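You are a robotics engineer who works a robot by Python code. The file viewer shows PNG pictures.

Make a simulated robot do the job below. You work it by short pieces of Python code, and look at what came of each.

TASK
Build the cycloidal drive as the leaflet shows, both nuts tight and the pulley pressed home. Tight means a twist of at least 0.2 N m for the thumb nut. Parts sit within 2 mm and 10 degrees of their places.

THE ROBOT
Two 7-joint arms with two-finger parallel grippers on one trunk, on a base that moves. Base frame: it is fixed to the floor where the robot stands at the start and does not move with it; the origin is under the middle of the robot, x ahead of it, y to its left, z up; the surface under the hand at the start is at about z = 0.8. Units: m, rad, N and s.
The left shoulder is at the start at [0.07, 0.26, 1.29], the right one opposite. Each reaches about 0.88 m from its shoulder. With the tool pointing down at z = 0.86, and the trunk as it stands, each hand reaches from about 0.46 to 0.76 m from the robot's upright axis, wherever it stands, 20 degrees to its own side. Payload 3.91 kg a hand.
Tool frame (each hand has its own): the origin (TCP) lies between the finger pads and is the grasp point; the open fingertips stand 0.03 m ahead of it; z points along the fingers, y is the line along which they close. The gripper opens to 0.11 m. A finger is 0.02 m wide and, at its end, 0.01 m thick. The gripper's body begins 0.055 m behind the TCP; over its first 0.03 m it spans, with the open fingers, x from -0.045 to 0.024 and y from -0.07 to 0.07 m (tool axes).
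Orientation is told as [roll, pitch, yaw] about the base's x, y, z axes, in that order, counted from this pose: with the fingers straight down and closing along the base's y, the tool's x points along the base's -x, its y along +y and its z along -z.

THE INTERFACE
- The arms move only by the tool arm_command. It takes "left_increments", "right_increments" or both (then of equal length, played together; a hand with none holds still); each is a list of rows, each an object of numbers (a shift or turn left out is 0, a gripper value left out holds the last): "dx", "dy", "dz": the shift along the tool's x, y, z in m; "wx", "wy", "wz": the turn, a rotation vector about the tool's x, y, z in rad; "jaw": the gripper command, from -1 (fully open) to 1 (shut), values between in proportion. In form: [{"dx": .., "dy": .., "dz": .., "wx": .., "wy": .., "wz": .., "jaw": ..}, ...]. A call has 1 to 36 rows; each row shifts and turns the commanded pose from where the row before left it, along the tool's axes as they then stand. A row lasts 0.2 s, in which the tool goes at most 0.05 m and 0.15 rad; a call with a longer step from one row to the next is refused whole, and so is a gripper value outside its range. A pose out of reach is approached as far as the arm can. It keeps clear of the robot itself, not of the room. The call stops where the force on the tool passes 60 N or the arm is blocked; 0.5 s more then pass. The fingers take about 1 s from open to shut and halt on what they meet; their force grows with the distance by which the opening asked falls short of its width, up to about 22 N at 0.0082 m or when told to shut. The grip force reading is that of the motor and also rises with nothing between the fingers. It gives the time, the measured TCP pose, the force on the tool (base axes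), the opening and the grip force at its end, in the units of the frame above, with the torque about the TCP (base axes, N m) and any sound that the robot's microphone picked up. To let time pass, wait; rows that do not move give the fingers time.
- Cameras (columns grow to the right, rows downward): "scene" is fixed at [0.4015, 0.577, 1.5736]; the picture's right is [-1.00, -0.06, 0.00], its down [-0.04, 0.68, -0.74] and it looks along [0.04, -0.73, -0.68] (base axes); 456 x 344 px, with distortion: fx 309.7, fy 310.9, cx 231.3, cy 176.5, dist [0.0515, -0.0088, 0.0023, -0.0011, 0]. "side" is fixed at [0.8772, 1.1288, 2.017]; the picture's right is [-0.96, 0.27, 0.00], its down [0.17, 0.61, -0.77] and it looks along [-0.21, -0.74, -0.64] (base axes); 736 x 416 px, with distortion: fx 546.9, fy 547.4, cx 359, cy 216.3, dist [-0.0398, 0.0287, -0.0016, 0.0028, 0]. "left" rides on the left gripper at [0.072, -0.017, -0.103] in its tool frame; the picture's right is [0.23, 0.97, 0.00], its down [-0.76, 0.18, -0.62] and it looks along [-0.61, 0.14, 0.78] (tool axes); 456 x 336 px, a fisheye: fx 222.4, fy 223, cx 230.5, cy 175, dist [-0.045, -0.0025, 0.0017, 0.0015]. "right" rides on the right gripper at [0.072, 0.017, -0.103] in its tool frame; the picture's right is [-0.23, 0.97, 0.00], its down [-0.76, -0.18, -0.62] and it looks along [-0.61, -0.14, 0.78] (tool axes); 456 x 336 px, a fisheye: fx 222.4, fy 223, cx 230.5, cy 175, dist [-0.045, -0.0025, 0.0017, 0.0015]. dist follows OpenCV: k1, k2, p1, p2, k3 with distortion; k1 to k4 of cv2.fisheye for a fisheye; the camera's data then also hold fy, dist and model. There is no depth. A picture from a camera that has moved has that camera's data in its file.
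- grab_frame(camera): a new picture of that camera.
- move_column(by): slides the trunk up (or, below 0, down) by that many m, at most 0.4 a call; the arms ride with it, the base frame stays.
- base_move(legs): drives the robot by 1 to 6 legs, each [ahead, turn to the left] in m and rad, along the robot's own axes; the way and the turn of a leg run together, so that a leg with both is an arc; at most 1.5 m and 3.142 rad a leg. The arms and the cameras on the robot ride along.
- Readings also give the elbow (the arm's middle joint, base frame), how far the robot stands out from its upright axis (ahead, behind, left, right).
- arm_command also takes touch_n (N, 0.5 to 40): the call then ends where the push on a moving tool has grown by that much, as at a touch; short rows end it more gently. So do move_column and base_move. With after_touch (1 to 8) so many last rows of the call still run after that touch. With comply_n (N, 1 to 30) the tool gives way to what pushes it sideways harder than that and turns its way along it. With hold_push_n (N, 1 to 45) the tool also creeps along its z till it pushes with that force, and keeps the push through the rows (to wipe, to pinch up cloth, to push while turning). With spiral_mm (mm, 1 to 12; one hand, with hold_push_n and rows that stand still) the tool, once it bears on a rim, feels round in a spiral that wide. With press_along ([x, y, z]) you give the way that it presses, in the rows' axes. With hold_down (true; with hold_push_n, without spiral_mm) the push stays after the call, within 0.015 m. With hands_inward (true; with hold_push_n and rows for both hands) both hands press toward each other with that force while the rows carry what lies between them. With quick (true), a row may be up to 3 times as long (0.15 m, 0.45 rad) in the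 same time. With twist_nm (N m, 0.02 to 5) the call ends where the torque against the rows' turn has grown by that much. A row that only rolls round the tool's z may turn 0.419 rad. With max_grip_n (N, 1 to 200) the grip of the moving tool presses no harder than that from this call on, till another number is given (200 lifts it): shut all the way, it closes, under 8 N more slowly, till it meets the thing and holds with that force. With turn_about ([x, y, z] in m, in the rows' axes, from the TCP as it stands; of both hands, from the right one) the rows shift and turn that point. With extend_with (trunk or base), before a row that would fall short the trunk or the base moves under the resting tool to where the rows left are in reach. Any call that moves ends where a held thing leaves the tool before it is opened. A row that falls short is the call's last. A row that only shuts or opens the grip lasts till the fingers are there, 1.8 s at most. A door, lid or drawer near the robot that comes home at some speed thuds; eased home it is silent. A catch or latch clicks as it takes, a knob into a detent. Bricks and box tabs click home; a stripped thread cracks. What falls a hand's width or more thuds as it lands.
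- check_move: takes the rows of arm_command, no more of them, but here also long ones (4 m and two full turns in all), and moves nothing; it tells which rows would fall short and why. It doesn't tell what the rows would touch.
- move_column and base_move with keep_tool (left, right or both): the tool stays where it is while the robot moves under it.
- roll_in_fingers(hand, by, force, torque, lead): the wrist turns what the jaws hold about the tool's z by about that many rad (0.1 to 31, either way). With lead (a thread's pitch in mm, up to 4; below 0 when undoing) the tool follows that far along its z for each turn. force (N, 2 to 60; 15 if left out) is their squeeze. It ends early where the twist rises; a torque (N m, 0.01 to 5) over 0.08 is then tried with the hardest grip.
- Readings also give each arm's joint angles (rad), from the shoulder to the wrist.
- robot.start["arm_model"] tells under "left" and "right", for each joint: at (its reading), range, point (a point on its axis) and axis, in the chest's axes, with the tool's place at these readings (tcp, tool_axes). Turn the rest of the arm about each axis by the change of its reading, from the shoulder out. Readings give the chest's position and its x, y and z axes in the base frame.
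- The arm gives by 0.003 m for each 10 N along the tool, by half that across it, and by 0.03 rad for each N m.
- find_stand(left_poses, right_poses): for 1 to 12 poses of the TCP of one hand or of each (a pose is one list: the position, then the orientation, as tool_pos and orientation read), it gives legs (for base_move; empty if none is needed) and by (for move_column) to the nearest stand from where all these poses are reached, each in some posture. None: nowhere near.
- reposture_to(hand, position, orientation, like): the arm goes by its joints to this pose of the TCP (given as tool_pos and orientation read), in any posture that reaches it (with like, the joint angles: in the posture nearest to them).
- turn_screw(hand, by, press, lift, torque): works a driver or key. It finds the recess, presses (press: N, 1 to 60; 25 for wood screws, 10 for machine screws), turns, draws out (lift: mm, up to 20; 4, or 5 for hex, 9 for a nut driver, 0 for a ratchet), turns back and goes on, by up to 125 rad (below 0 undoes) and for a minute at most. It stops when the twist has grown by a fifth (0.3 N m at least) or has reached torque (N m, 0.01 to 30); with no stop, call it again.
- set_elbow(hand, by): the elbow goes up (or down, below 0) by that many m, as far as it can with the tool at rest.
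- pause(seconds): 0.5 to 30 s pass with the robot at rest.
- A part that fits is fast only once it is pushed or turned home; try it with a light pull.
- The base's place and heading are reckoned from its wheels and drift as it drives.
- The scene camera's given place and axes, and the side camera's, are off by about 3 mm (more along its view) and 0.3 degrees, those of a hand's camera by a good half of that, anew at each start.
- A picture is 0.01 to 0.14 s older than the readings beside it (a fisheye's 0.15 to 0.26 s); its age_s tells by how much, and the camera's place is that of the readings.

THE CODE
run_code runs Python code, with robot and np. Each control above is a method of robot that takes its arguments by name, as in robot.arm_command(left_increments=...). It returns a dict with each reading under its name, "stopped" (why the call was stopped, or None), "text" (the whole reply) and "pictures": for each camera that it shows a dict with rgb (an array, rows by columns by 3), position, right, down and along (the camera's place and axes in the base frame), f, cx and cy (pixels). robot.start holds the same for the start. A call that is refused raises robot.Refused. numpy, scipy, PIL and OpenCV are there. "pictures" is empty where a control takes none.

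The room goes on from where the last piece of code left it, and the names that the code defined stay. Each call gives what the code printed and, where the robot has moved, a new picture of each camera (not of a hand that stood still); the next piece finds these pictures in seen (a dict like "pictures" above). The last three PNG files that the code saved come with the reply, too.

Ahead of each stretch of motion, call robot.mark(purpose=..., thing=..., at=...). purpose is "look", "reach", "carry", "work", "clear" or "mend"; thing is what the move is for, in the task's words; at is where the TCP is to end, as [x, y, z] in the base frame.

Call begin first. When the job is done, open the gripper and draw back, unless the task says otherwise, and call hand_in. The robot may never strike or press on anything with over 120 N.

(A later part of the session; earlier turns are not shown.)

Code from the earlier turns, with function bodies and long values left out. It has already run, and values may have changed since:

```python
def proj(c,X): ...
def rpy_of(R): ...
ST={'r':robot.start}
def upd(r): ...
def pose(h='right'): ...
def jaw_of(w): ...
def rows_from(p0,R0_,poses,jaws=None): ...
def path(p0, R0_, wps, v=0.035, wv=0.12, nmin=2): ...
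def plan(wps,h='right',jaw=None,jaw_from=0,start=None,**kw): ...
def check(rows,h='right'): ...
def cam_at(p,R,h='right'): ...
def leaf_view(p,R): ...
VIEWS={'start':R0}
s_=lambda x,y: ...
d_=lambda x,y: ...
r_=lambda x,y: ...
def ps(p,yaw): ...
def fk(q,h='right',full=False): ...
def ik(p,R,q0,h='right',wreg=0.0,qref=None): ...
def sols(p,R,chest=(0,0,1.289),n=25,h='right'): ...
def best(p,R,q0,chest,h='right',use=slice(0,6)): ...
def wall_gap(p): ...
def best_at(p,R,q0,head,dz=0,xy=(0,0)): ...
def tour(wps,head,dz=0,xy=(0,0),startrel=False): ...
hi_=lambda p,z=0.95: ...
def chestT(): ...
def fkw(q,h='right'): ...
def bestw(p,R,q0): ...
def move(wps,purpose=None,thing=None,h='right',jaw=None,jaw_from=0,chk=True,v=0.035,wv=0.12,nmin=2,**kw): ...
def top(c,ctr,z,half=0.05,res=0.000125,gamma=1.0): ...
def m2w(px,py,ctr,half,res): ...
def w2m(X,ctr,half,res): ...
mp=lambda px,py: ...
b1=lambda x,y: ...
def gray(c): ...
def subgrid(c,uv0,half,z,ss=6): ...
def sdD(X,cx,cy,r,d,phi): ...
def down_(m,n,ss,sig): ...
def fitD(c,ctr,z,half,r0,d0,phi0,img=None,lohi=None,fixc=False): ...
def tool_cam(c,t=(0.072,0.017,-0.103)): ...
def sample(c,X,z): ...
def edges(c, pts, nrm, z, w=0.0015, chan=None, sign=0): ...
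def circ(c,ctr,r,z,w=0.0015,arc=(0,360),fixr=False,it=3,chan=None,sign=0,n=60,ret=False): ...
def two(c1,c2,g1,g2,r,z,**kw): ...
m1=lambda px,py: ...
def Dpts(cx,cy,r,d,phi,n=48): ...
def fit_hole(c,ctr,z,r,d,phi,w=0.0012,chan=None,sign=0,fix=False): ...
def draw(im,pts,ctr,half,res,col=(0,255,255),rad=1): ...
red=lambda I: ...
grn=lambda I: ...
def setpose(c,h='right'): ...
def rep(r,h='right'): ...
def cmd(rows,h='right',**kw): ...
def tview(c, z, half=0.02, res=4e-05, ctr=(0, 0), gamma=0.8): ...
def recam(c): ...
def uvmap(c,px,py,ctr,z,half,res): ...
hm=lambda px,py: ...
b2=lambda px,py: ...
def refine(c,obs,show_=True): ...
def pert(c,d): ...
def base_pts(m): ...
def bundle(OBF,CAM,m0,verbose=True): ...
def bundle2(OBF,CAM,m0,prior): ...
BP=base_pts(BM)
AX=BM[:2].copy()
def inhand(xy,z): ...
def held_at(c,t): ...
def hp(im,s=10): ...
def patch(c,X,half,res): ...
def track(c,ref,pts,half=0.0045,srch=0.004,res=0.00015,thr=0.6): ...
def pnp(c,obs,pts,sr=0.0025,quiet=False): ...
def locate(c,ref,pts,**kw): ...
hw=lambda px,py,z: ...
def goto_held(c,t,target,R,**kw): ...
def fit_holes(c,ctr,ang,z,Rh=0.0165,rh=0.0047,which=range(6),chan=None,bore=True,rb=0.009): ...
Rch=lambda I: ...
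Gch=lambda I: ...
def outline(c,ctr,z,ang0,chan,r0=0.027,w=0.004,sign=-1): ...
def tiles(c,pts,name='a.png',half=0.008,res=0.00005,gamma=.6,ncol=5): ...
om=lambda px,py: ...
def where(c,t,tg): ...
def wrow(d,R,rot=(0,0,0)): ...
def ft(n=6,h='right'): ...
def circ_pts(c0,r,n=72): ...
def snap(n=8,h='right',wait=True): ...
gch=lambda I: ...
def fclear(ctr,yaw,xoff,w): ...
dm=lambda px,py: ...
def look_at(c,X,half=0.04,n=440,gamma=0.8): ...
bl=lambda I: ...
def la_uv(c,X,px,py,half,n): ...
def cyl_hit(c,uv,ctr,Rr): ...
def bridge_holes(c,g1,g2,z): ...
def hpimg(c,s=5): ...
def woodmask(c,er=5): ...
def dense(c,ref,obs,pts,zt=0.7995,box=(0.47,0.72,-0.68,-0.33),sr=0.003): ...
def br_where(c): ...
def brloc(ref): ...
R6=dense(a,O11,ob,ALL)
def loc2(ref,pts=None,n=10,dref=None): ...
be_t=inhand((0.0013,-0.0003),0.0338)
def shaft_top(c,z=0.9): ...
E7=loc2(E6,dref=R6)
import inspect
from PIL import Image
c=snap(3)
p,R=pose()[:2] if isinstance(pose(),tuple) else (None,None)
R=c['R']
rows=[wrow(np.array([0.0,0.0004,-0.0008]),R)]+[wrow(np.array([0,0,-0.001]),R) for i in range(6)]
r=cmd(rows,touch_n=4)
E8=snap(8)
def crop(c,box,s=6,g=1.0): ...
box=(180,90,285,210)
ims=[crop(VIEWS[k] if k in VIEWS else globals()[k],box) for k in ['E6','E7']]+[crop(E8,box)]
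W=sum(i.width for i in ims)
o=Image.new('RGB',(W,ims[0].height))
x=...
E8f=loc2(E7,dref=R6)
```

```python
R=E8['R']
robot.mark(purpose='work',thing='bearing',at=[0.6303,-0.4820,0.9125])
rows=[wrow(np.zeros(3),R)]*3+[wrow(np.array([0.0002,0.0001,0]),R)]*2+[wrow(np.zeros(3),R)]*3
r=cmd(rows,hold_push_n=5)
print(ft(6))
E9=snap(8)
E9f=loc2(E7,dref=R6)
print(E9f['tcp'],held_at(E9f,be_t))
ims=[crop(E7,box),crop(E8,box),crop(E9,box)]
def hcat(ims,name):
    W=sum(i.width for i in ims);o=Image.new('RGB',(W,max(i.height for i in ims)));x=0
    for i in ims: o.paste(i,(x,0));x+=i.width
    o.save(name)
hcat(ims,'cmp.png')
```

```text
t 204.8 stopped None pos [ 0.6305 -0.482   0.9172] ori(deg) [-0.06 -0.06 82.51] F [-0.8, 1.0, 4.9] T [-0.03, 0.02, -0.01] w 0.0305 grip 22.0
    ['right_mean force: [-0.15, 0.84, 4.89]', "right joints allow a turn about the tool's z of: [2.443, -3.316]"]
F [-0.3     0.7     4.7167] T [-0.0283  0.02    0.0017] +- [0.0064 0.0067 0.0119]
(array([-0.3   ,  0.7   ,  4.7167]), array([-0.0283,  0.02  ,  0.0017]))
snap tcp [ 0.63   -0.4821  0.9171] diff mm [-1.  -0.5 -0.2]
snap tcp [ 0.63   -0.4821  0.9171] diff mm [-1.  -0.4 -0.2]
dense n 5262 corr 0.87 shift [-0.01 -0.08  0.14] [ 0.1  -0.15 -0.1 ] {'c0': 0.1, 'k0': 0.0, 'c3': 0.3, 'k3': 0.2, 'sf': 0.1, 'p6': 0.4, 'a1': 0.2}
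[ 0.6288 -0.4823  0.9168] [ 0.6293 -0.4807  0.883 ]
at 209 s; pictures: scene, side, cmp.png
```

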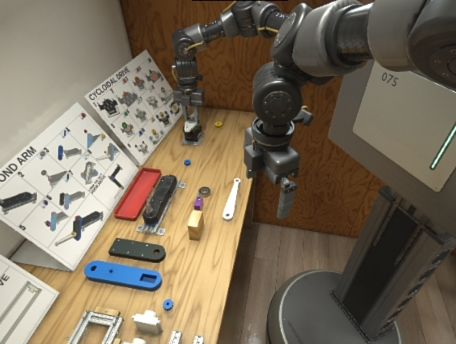

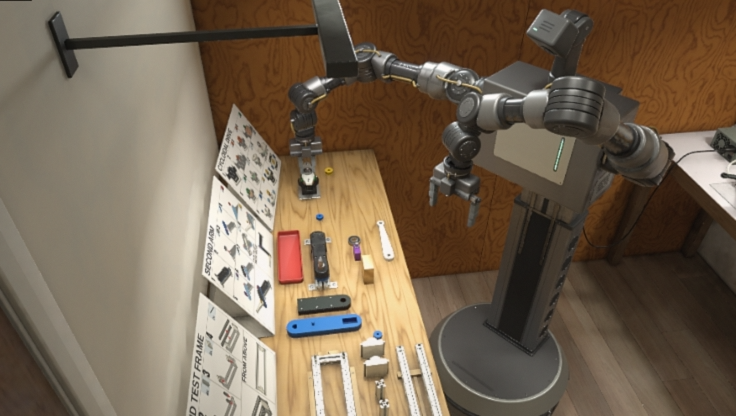

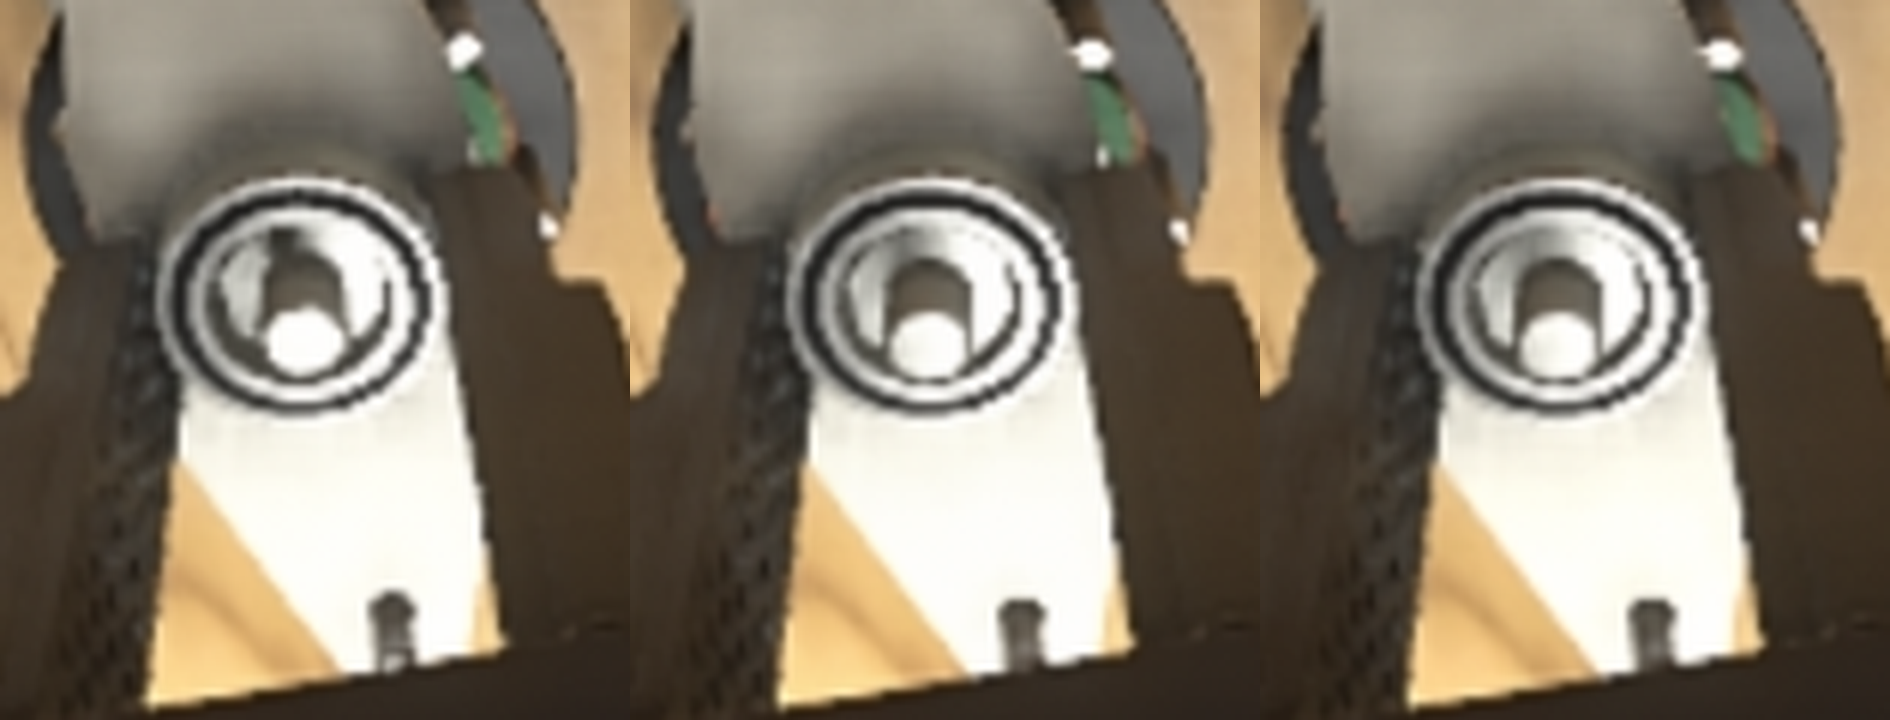

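```python
for k in ['R5','R6','E1','E2','E3','E4','E5','E6']:
    print(k,VIEWS[k]['tcp'],np.degrees(rpy_of(VIEWS[k]['R'])))
def cropw(c,P,hw=45,s=7,g=1.0):
    uv=proj(c,np.array([P]))[0] if np.ndim(proj(c,np.array([P])))>1 else proj(c,np.array(P))
    u,v=int(round(uv[0])),int(round(uv[1]))
    u=min(max(u,hw),c['rgb'].shape[1]-hw);v=min(max(v,hw),c['rgb'].shape[0]-hw)
    return crop(c,(u-hw,v-hw,u+hw,v+hw),s,g)
P=[AX[0],AX[1],0.883]
hcat([cropw(VIEWS[k],P) for k in ['R6','E3','E4']],'a.png')
hcat([cropw(VIEWS[k],P) for k in ['E5','E6']]+[cropw(E9,P)],'b.png')
crop(E9,(0,60,170,260),7).rotate(-90,expand=True).save('c.png')
```

```text
R5 [ 0.63   -0.4816  0.908 ] [ 0.2457 -0.8404 82.4065]
R6 [ 0.6289 -0.4824  0.9463] [ 0.2257 -0.4242 82.56  ]
E1 [ 0.4266 -0.309   0.8575] [ 0.0068  0.4736 82.5305]
E2 [ 0.4249 -0.3067  0.8327] [-0.2729 -0.1186 82.6165]
E3 [ 0.6249 -0.482   0.9281] [ 0.0335 -0.6273 82.4295]
E4 [ 0.6293 -0.4805  0.9245] [-0.0003 -0.6745 82.402 ]
E5 [ 0.63   -0.4821  0.9235] [-0.0231 -0.7979 82.3718]
E6 [ 0.6284 -0.4814  0.9235] [-0.1679 -0.893  82.4047]
at 209 s; pictures: a.png, b.png, c.png
```

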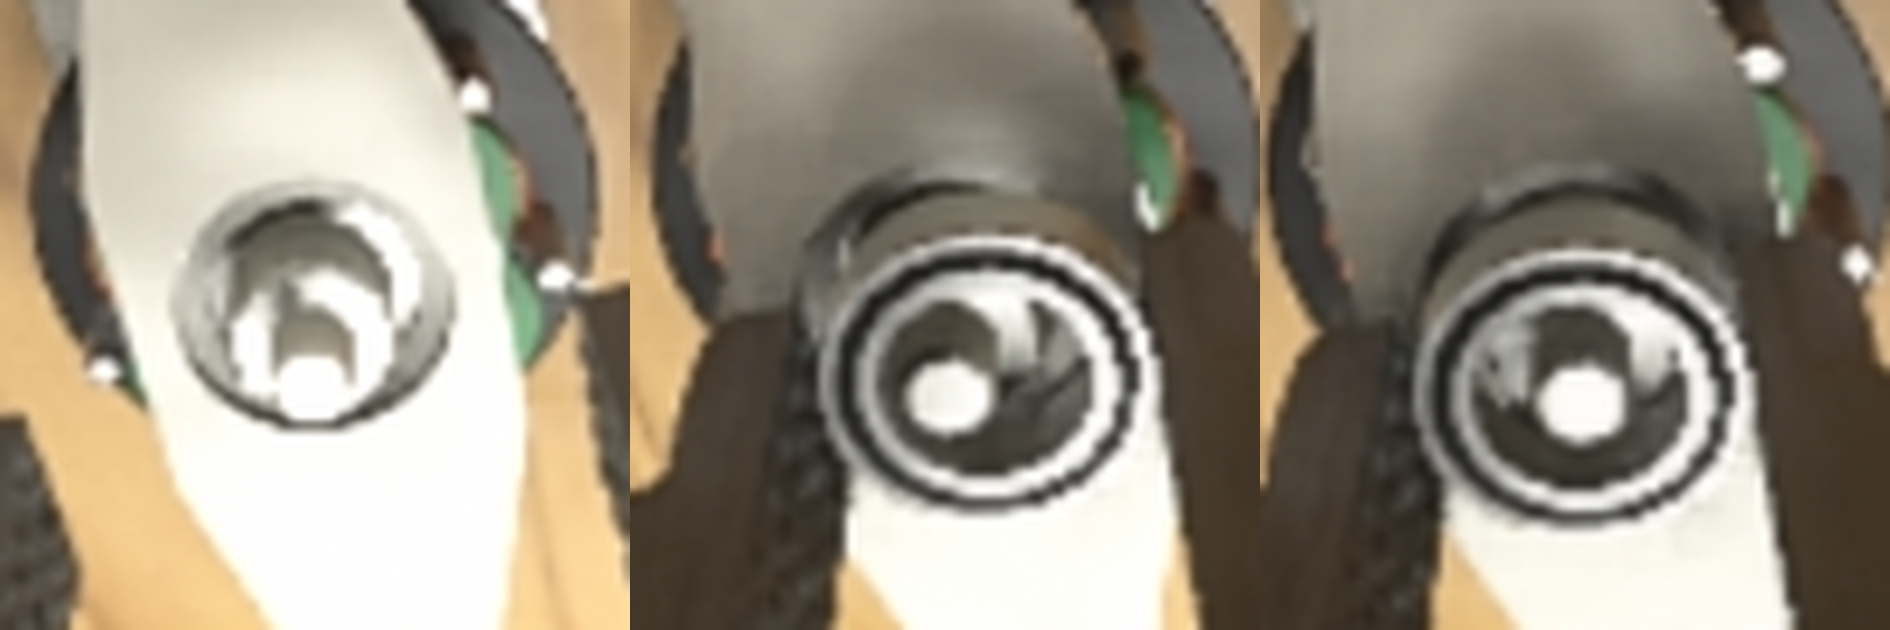

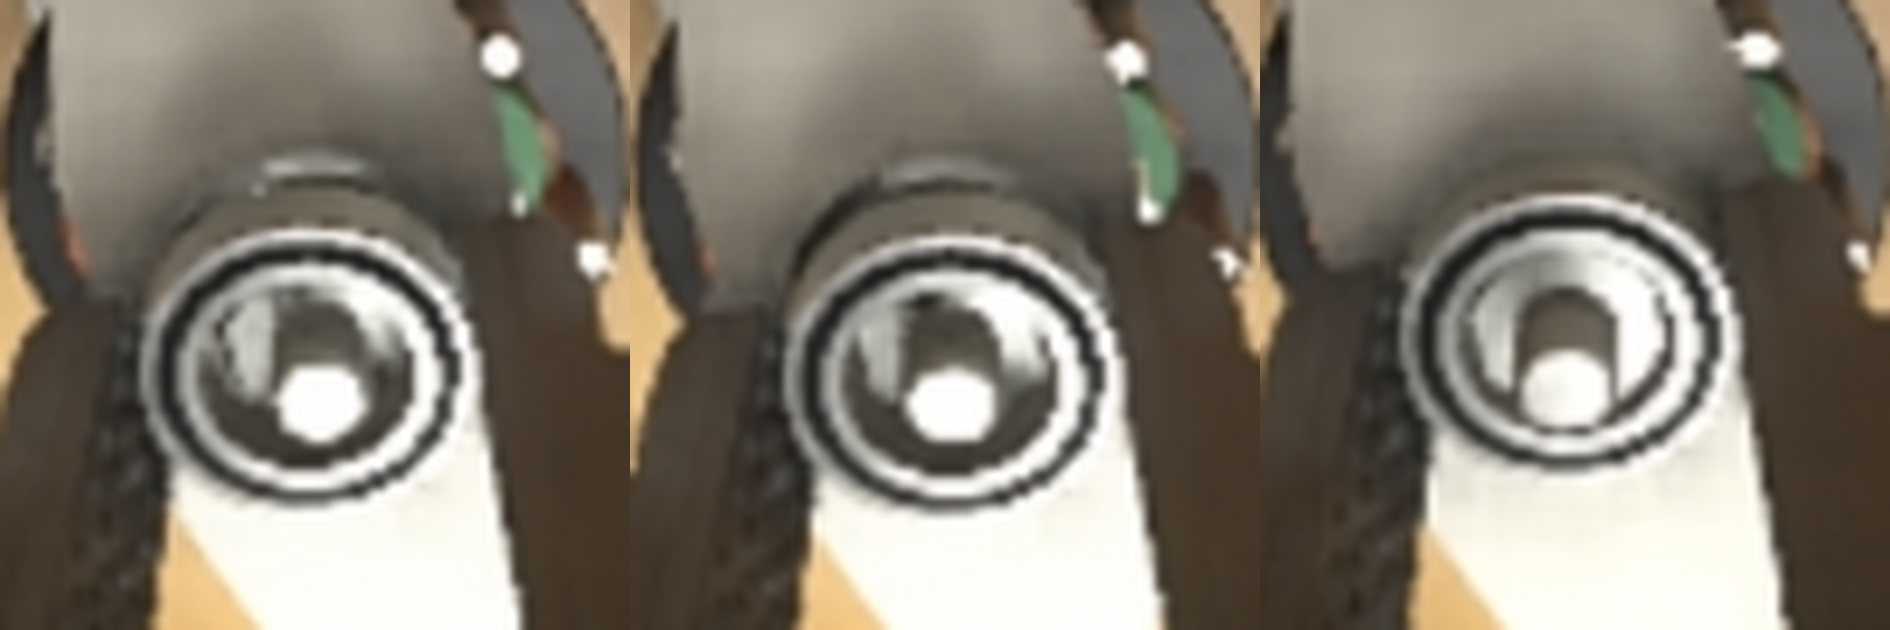

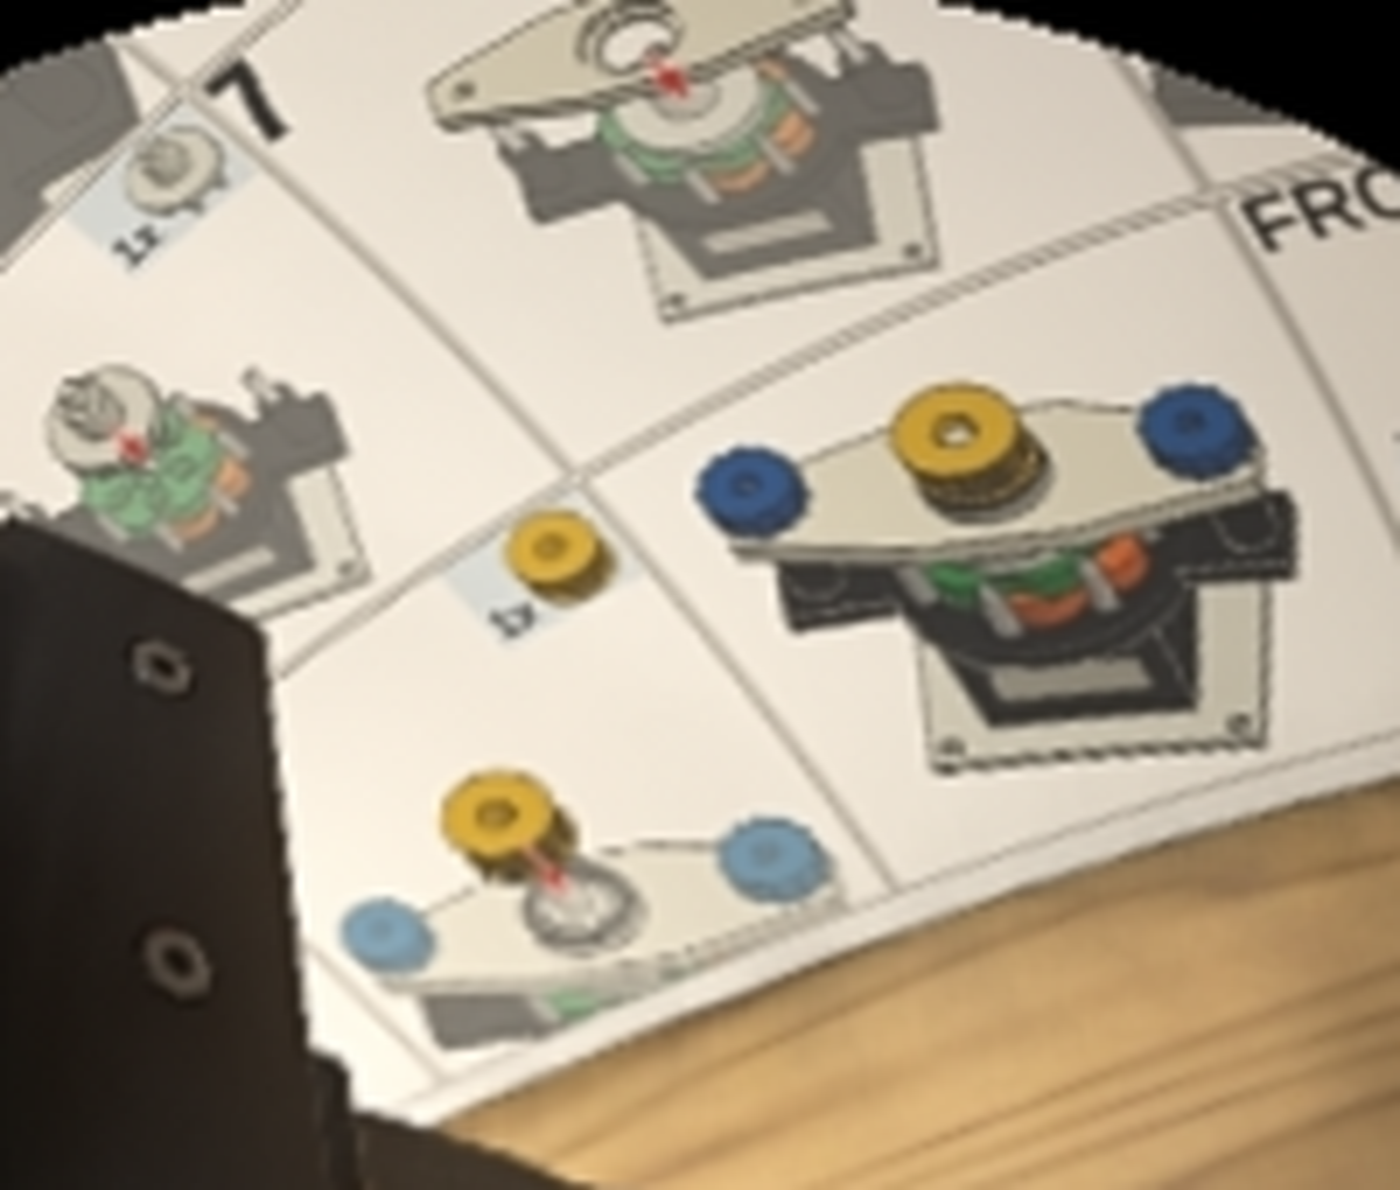

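```python
from PIL import ImageDraw
def ov(c,P,circs,hw=20,s=16,g=1.0):
    uv=np.array(proj(c,np.array([P]))).reshape(-1,2)[0]
    u,v=int(round(uv[0])),int(round(uv[1]))
    u=min(max(u,hw),c['rgb'].shape[1]-hw);v=min(max(v,hw),c['rgb'].shape[0]-hw)
    im=crop(c,(u-hw,v-hw,u+hw,v+hw),s,g)
    d=ImageDraw.Draw(im)
    for (ctr,r,z,col) in circs:
        a=np.linspace(0,2*np.pi,48,endpoint=False)
        pts=np.c_[ctr[0]+r*np.cos(a),ctr[1]+r*np.sin(a),np.full(48,z)]
        q=np.array(proj(c,pts))
        for x,y in q:
            X,Y=(x-(u-hw)+0.5)*s,(y-(v-hw)+0.5)*s
            d.ellipse([X-1.2,Y-1.2,X+1.2,Y+1.2],fill=col)
    return im
sn=BP['sn'];sf=BP['sf'];print(sn,sf)
ims=[ov(VIEWS[k],[sn[0],sn[1],0.886],[(sn,0.003,0.893,'red'),(sn,0.0033,0.881,'cyan'),(sn,0.0033,0.884,'blue')],hw=15,s=16) for k in ['R6','E4','E6']]+[ov(E9f,[sn[0],sn[1],0.886],[(sn,0.003,0.893,'red'),(sn,0.0033,0.881,'cyan'),(sn,0.0033,0.884,'blue')],hw=15,s=16)]
hcat(ims,'a.png')
b=held_at(E9f,be_t)
pc=(AX[0]-0.0001,AX[1]-0.0005)
ims=[ov(R6,[AX[0],AX[1],0.883],[(pc,0.0165,0.881,'cyan'),(pc,0.0165,0.884,'blue')],hw=32,s=14),ov(E9f,[AX[0],AX[1],0.883],[(pc,0.0165,0.881,'cyan'),(b,0.016,b[2],'red'),(b,0.016,b[2]+0.007,'yellow')],hw=36,s=13,g=0.7)]
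hcat(ims,'b.png')
```

```text
[ 0.637  -0.4255  0.893 ] [ 0.6226 -0.5345  0.893 ]
at 209 s; pictures: a.png, b.png
```

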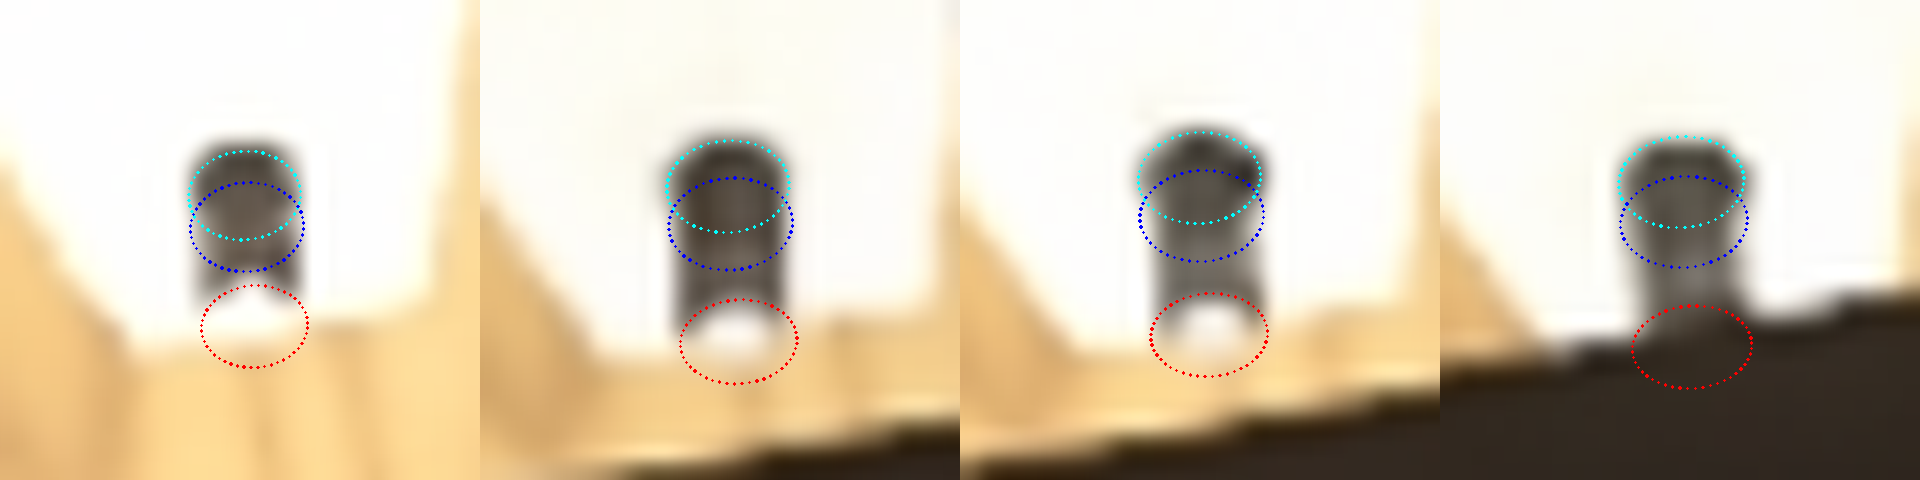

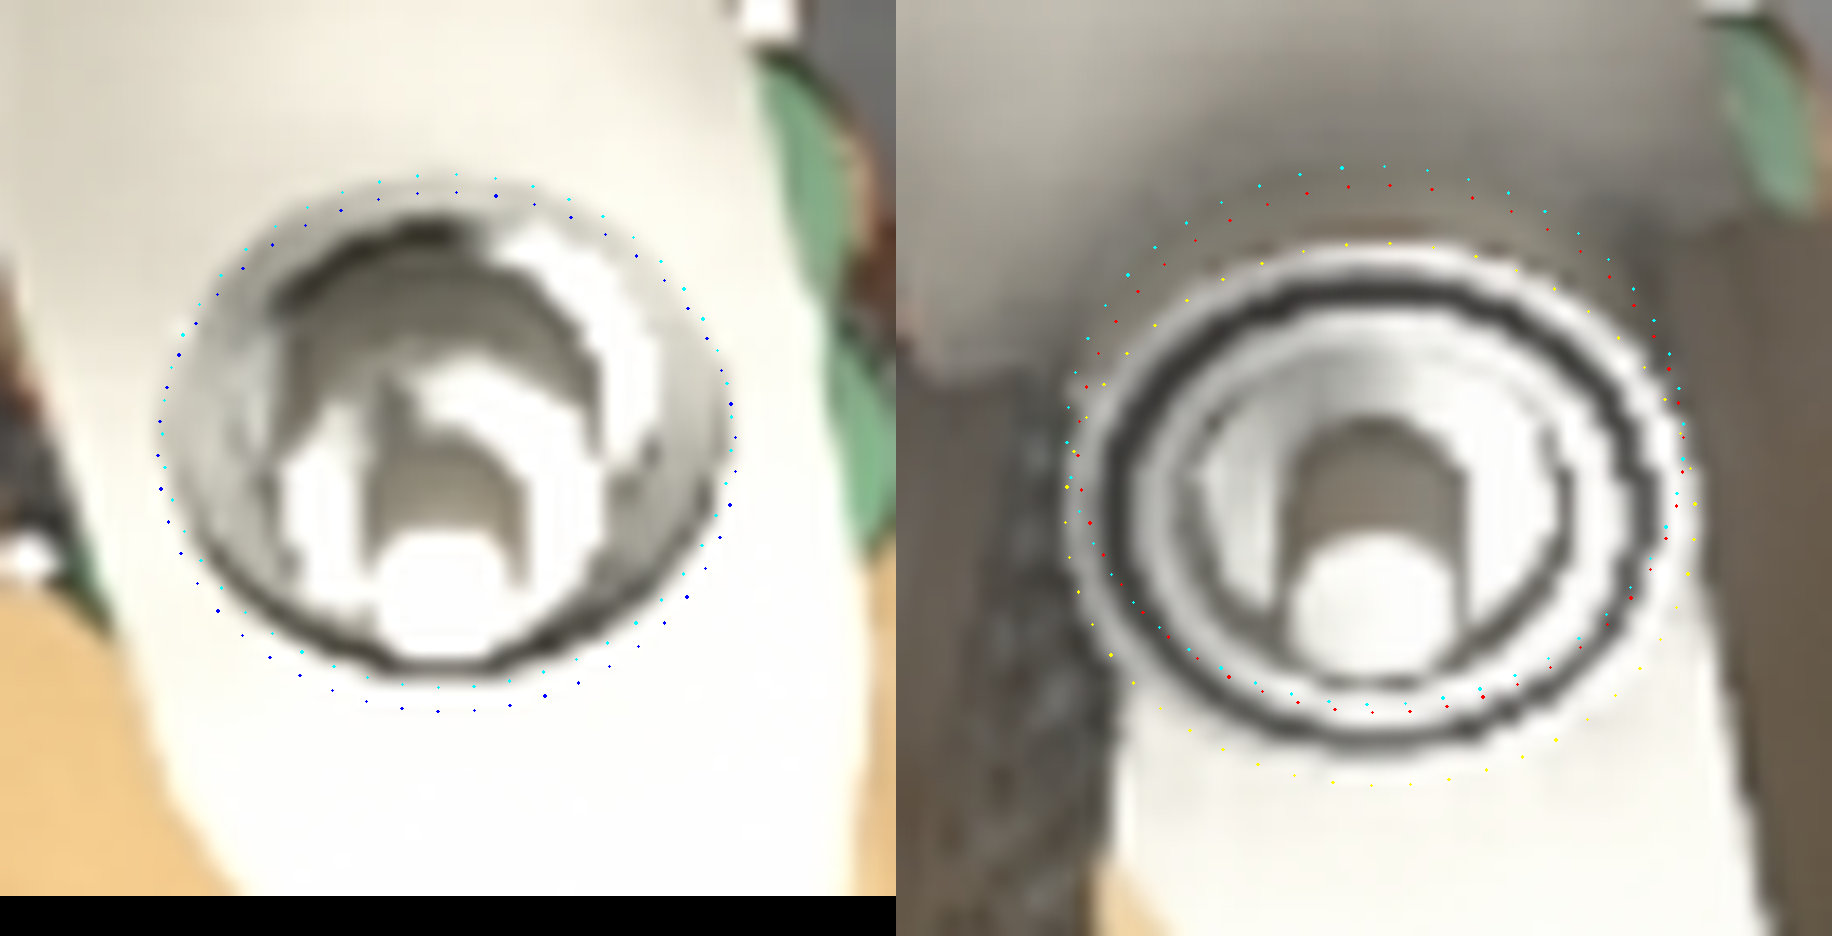

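```python
R=E9['R']
robot.mark(purpose='work',thing='bearing',at=[0.6303,-0.4810,0.9135])
rows=[wrow(np.array([0.00002,0.00015,0]),R)]*7+[wrow(np.zeros(3),R)]*4
r=cmd(rows,hold_push_n=4)
print(ft(6))
E10f=loc2(E7,dref=R6)
print(E10f['tcp'],held_at(E10f,be_t))
hcat([crop(E9,box),crop(E10f,box)],'cmp.png')
```

```text
t 211.2 stopped None pos [ 0.6314 -0.4808  0.9157] ori(deg) [ 0.11  0.34 82.45] F [-0.1, -0.6, 3.5] T [0.0, 0.05, 0.0] w 0.0305 grip 21.2
    ['right_mean force: [-0.07, -1.02, 3.49]', "right joints allow a turn about the tool's z of: [2.443, -3.316]"]
F [-0.4167 -0.3     3.25  ] T [-0.045   0.0317  0.0133] +- [0.0096 0.0076 0.0056]
(array([-0.4167, -0.3   ,  3.25  ]), array([-0.045 ,  0.0317,  0.0133]))
Traceback (most recent call last):
  File "code88", line 10, in loc2
    c=snap(n); o=track(c,ref,pts); a=pnp(c,{k:v[0] for k,v in o.items()},pts,quiet=True)
  File "code55", line 5, in snap
    return _snap(n,h)
  File "code25", line 8, in snap
    pa=(p+p2)/2; d=cam_at(pa,Ra,h); d.update(rgb=c['rgb'],f32=c['f32'],tcp=pa,R=Ra,tcp_read=p,tcp_cam=p2,w=ST['r'][h+'_width'])
                   ~~~~~~^^^^^^^^^
  File "code5", line 63, in cam_at
    t,M=MOUNT[h]; c={k:P[h][k] for k in ('f','fy','cx','cy','dist','model')}
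                       ~^^^
TypeError: list indices must be integers or slices, not str
at 215 s; pictures: scene, side
```

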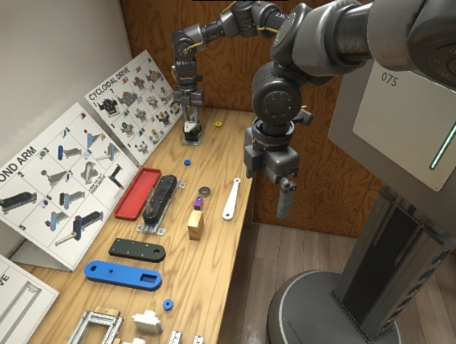

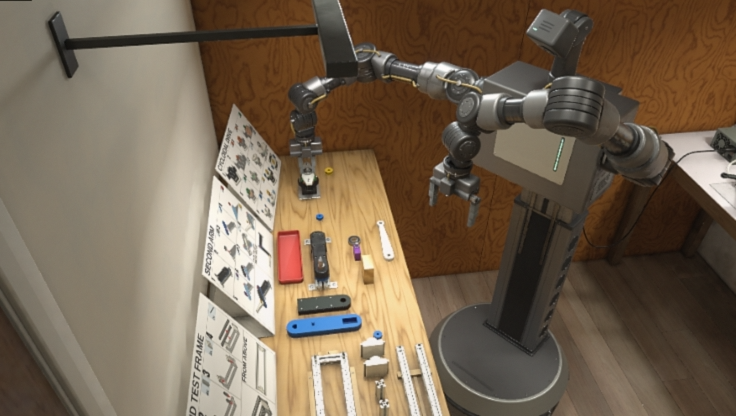

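```python
P=robot.start['pictures']
print(P.keys(), P['right'].keys())
E10f=loc2(E7,dref=R6)
print(E10f['tcp'],held_at(E10f,be_t))
b=held_at(E10f,be_t)
hcat([crop(E9,box),crop(E10f,box)],'cmp.png')
```

```text
dict_keys(['scene', 'right', 'left', 'side']) dict_keys(['position', 'right', 'down', 'along', 'f', 'cx', 'cy', 'fy', 'dist', 'model', 'age_s', 'rgb'])
snap tcp [ 0.6307 -0.4803  0.9163] diff mm [-1.4  0.7  1.2]
dense n 5208 corr 0.87 shift [-0.33 -1.24  0.35] [ 0.66 -0.27 -0.1 ] {'c0': 0.1, 'k0': 0.1, 'c3': 0.2, 'k3': 0.1, 'p6': 0.4, 'a1': 0.3}
[ 0.629  -0.4812  0.9166] [ 0.6296 -0.4797  0.8828]
at 216 s; pictures: scene, side, cmp.png
```

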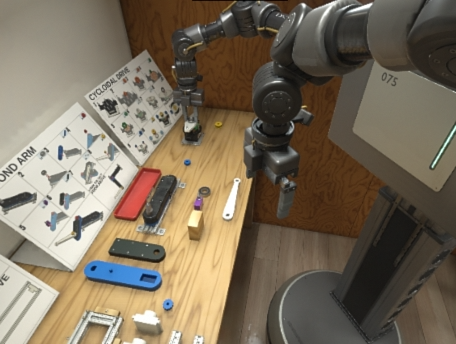

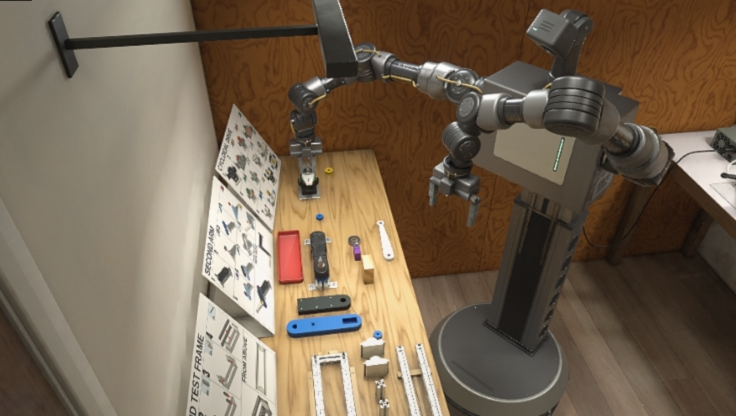

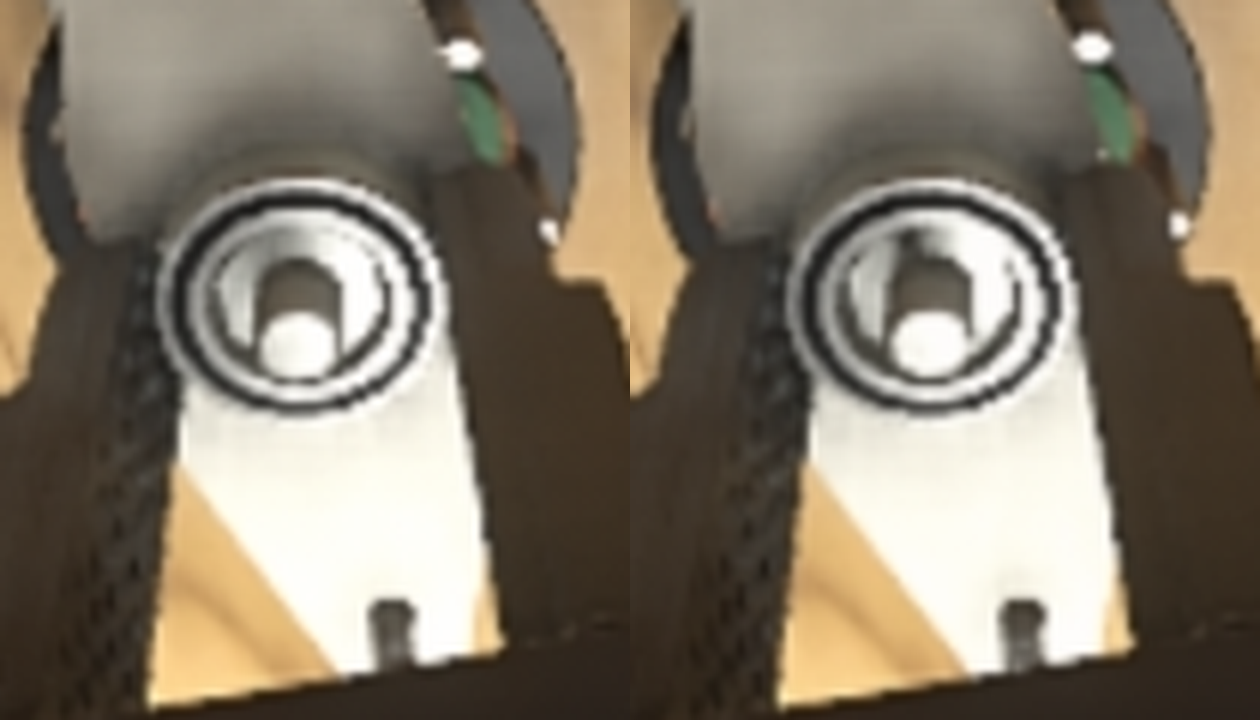

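```python
VIEWS['E9']=E9f;VIEWS['E10']=E10f
def topm(c,ctr,z,half,res,gamma=1.0):
    o=top(c,ctr,z,half,res,gamma)
    return o
o=top(R6,AX,0.881,0.075,0.0002,1.6); print(type(o))
ims=[top(cc,AX,0.881,0.075,0.0002,1.6) for cc in (R6,E9f,E10f)]
ims=[i if isinstance(i,Image.Image) else Image.fromarray(np.asarray(i).astype(np.uint8)) for i in ims]
W=ims[0].width
o=Image.new('RGB',(W,3*300))
for k,i in enumerate(ims): o.paste(i.crop((0,W//2-150,W,W//2+150)),(0,300*k))
o.resize((W*2,1800),Image.LANCZOS).save('a.png')
for cc in (E9f,E10f):
    for rr,sg in ((0.0142,0),(0.0125,0)):
        try: print(circ(cc,held_at(cc,be_t)[:2],rr,held_at(cc,be_t)[2]+0.007,w=0.0008))
        except Exception as e: print(e)
```

```text
<class 'numpy.ndarray'>
(array([ 0.6294, -0.481 ]), np.float64(0.014301079795290767), 0.10248646356466473)
(array([ 0.6293, -0.4808]), np.float64(0.012383387391193542), 0.09666283756553717)
(array([ 0.6296, -0.4799]), np.float64(0.014265837217273229), 0.11379180116655827)
(array([ 0.6295, -0.4798]), np.float64(0.012361638122632643), 0.09925972088716992)
at 216 s; pictures: a.png
```

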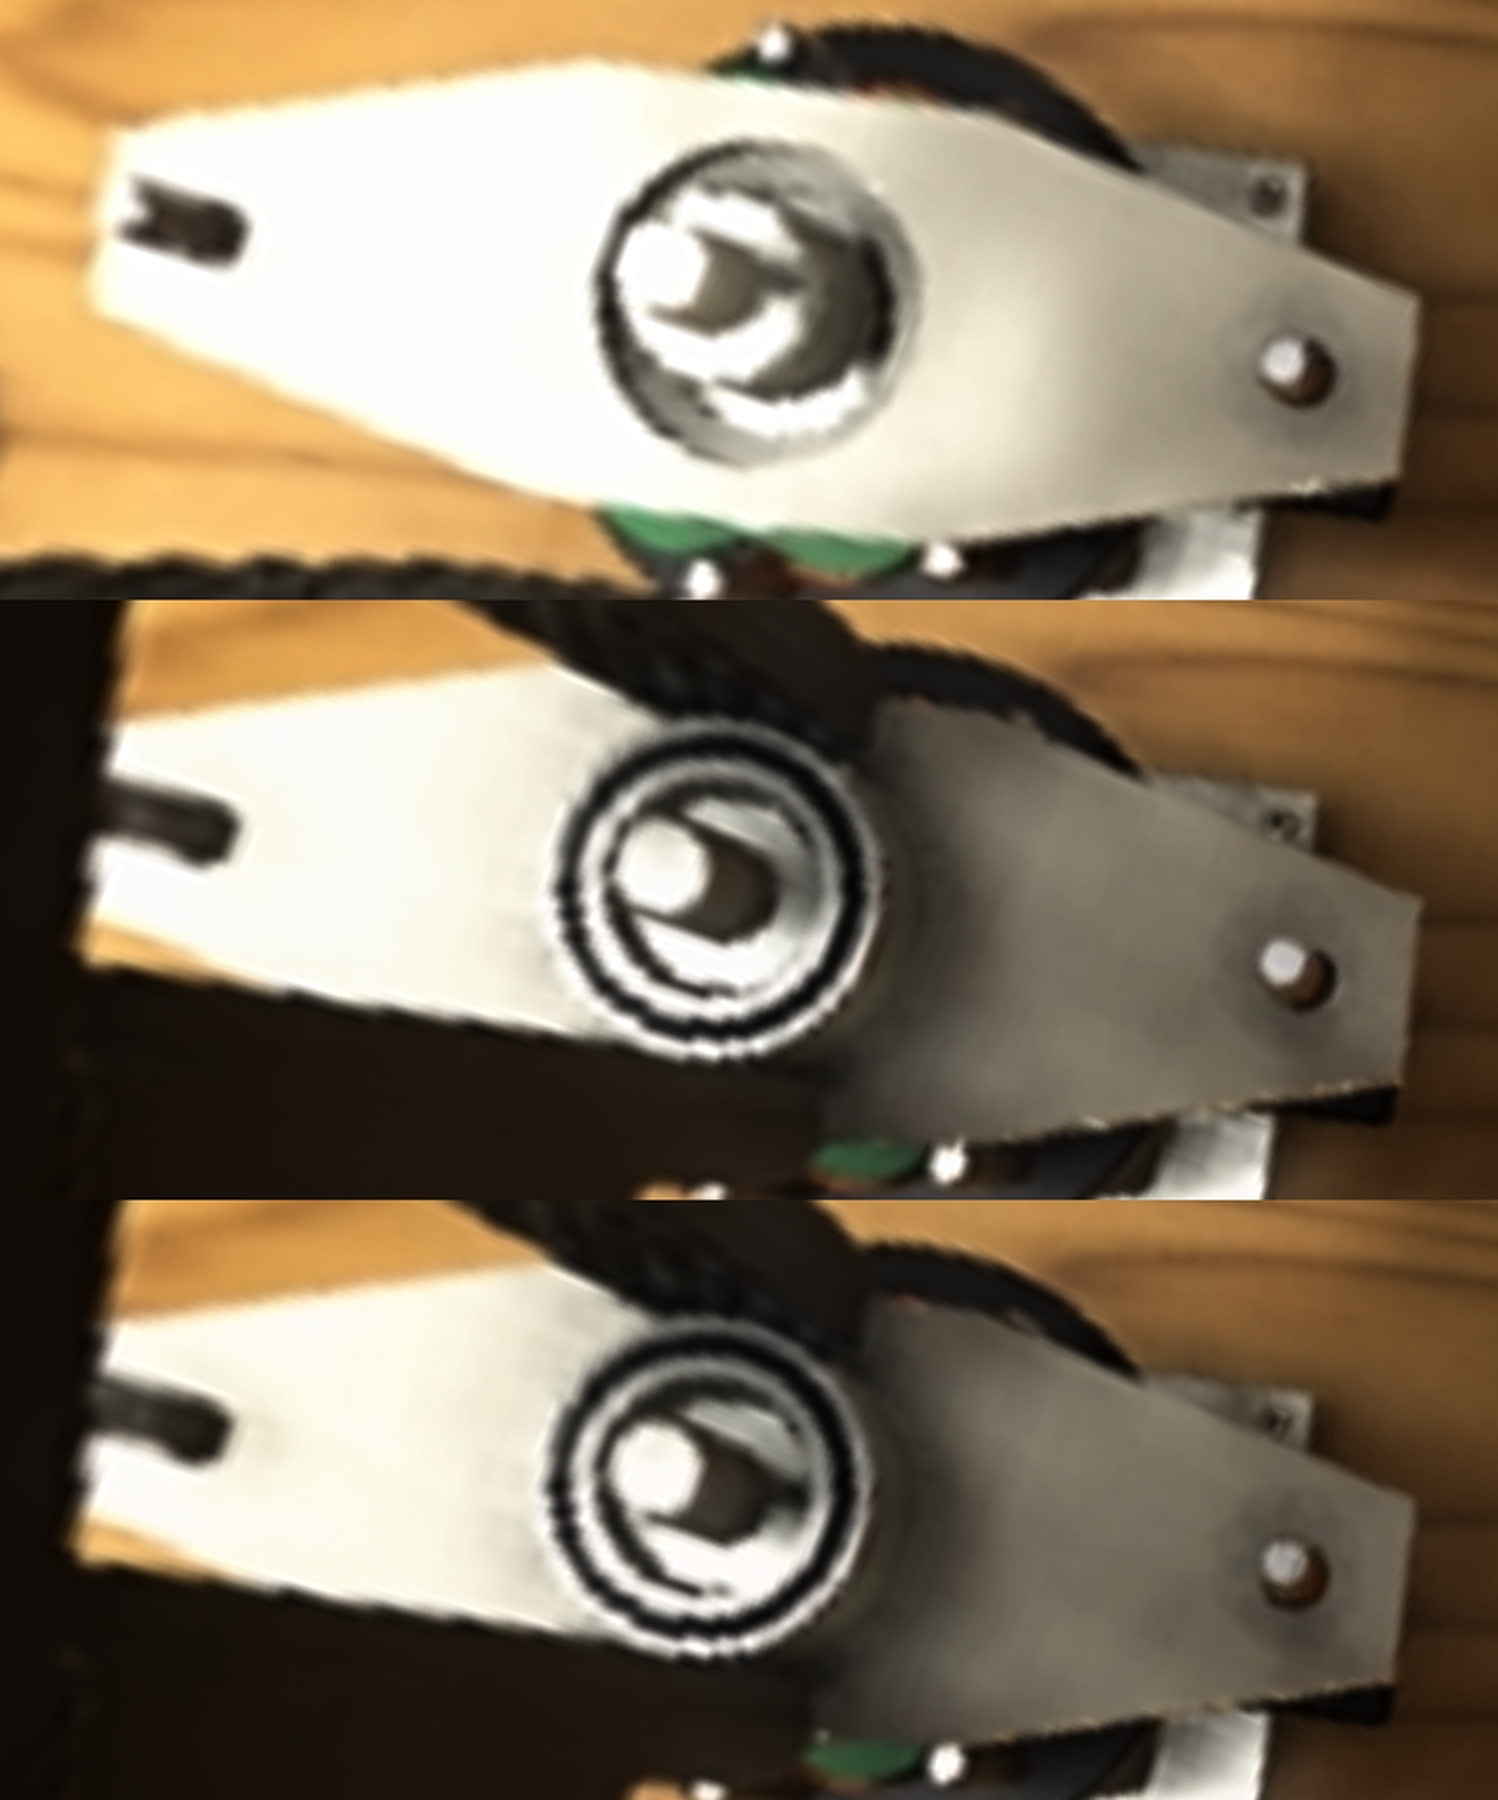

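```python
R=E10f['R']
robot.mark(purpose='work',thing='bearing',at=[0.6312,-0.4800,0.9135])
rows=[wrow(np.array([0.00011,0.0001,0]),R)]*6+[wrow(np.zeros(3),R)]*5
r=cmd(rows,hold_push_n=4)
print(ft(8))
E11f=loc2(E7,dref=R6);VIEWS['E11']=E11f
print(E11f['tcp'],held_at(E11f,be_t))
def strips(cs,name='a.png',z=0.881,g=1.6):
    ims=[Image.fromarray(np.asarray(top(cc,AX,z,0.075,0.0002,g)).astype(np.uint8)) for cc in cs]
    W=ims[0].width
    o=Image.new('RGB',(W,len(cs)*300))
    for k,i in enumerate(ims): o.paste(i.crop((0,W//2-150,W,W//2+150)),(0,300*k))
    o.resize((W*2,600*len(cs)),Image.LANCZOS).save(name)
strips([E10f,E11f])
```

```text
t 218.4 stopped None pos [ 0.6312 -0.4798  0.9147] ori(deg) [-0.06  0.11 82.39] F [-0.9, 0.4, 2.2] T [0.05, -0.03, 0.02] w 0.0305 grip 21.3
    ['right_mean force: [-0.4, 0.46, 3.44]', "right joints allow a turn about the tool's z of: [2.618, -3.316]"]
F [-0.3375  0.0625  2.9125] T [0.03   0.     0.0138] +- [0.0053 0.0081 0.0071]
(array([-0.3375,  0.0625,  2.9125]), array([0.03  , 0.    , 0.0138]))
snap tcp [ 0.6316 -0.4802  0.9149] diff mm [ 0.7 -0.7  0.5]
dense n 5228 corr 0.86 shift [ 0.07  0.05 -0.29] [ 0.06 -0.11 -0.11] {'c0': 0.2, 'k0': 0.2, 'c3': 0.0, 'k3': 0.2, 'sf': 0.1, 'p6': 0.5, 'a1': 0.3}
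[ 0.6299 -0.481   0.9147] [ 0.6305 -0.4793  0.8809]
at 223 s; pictures: scene, side, a.png
```

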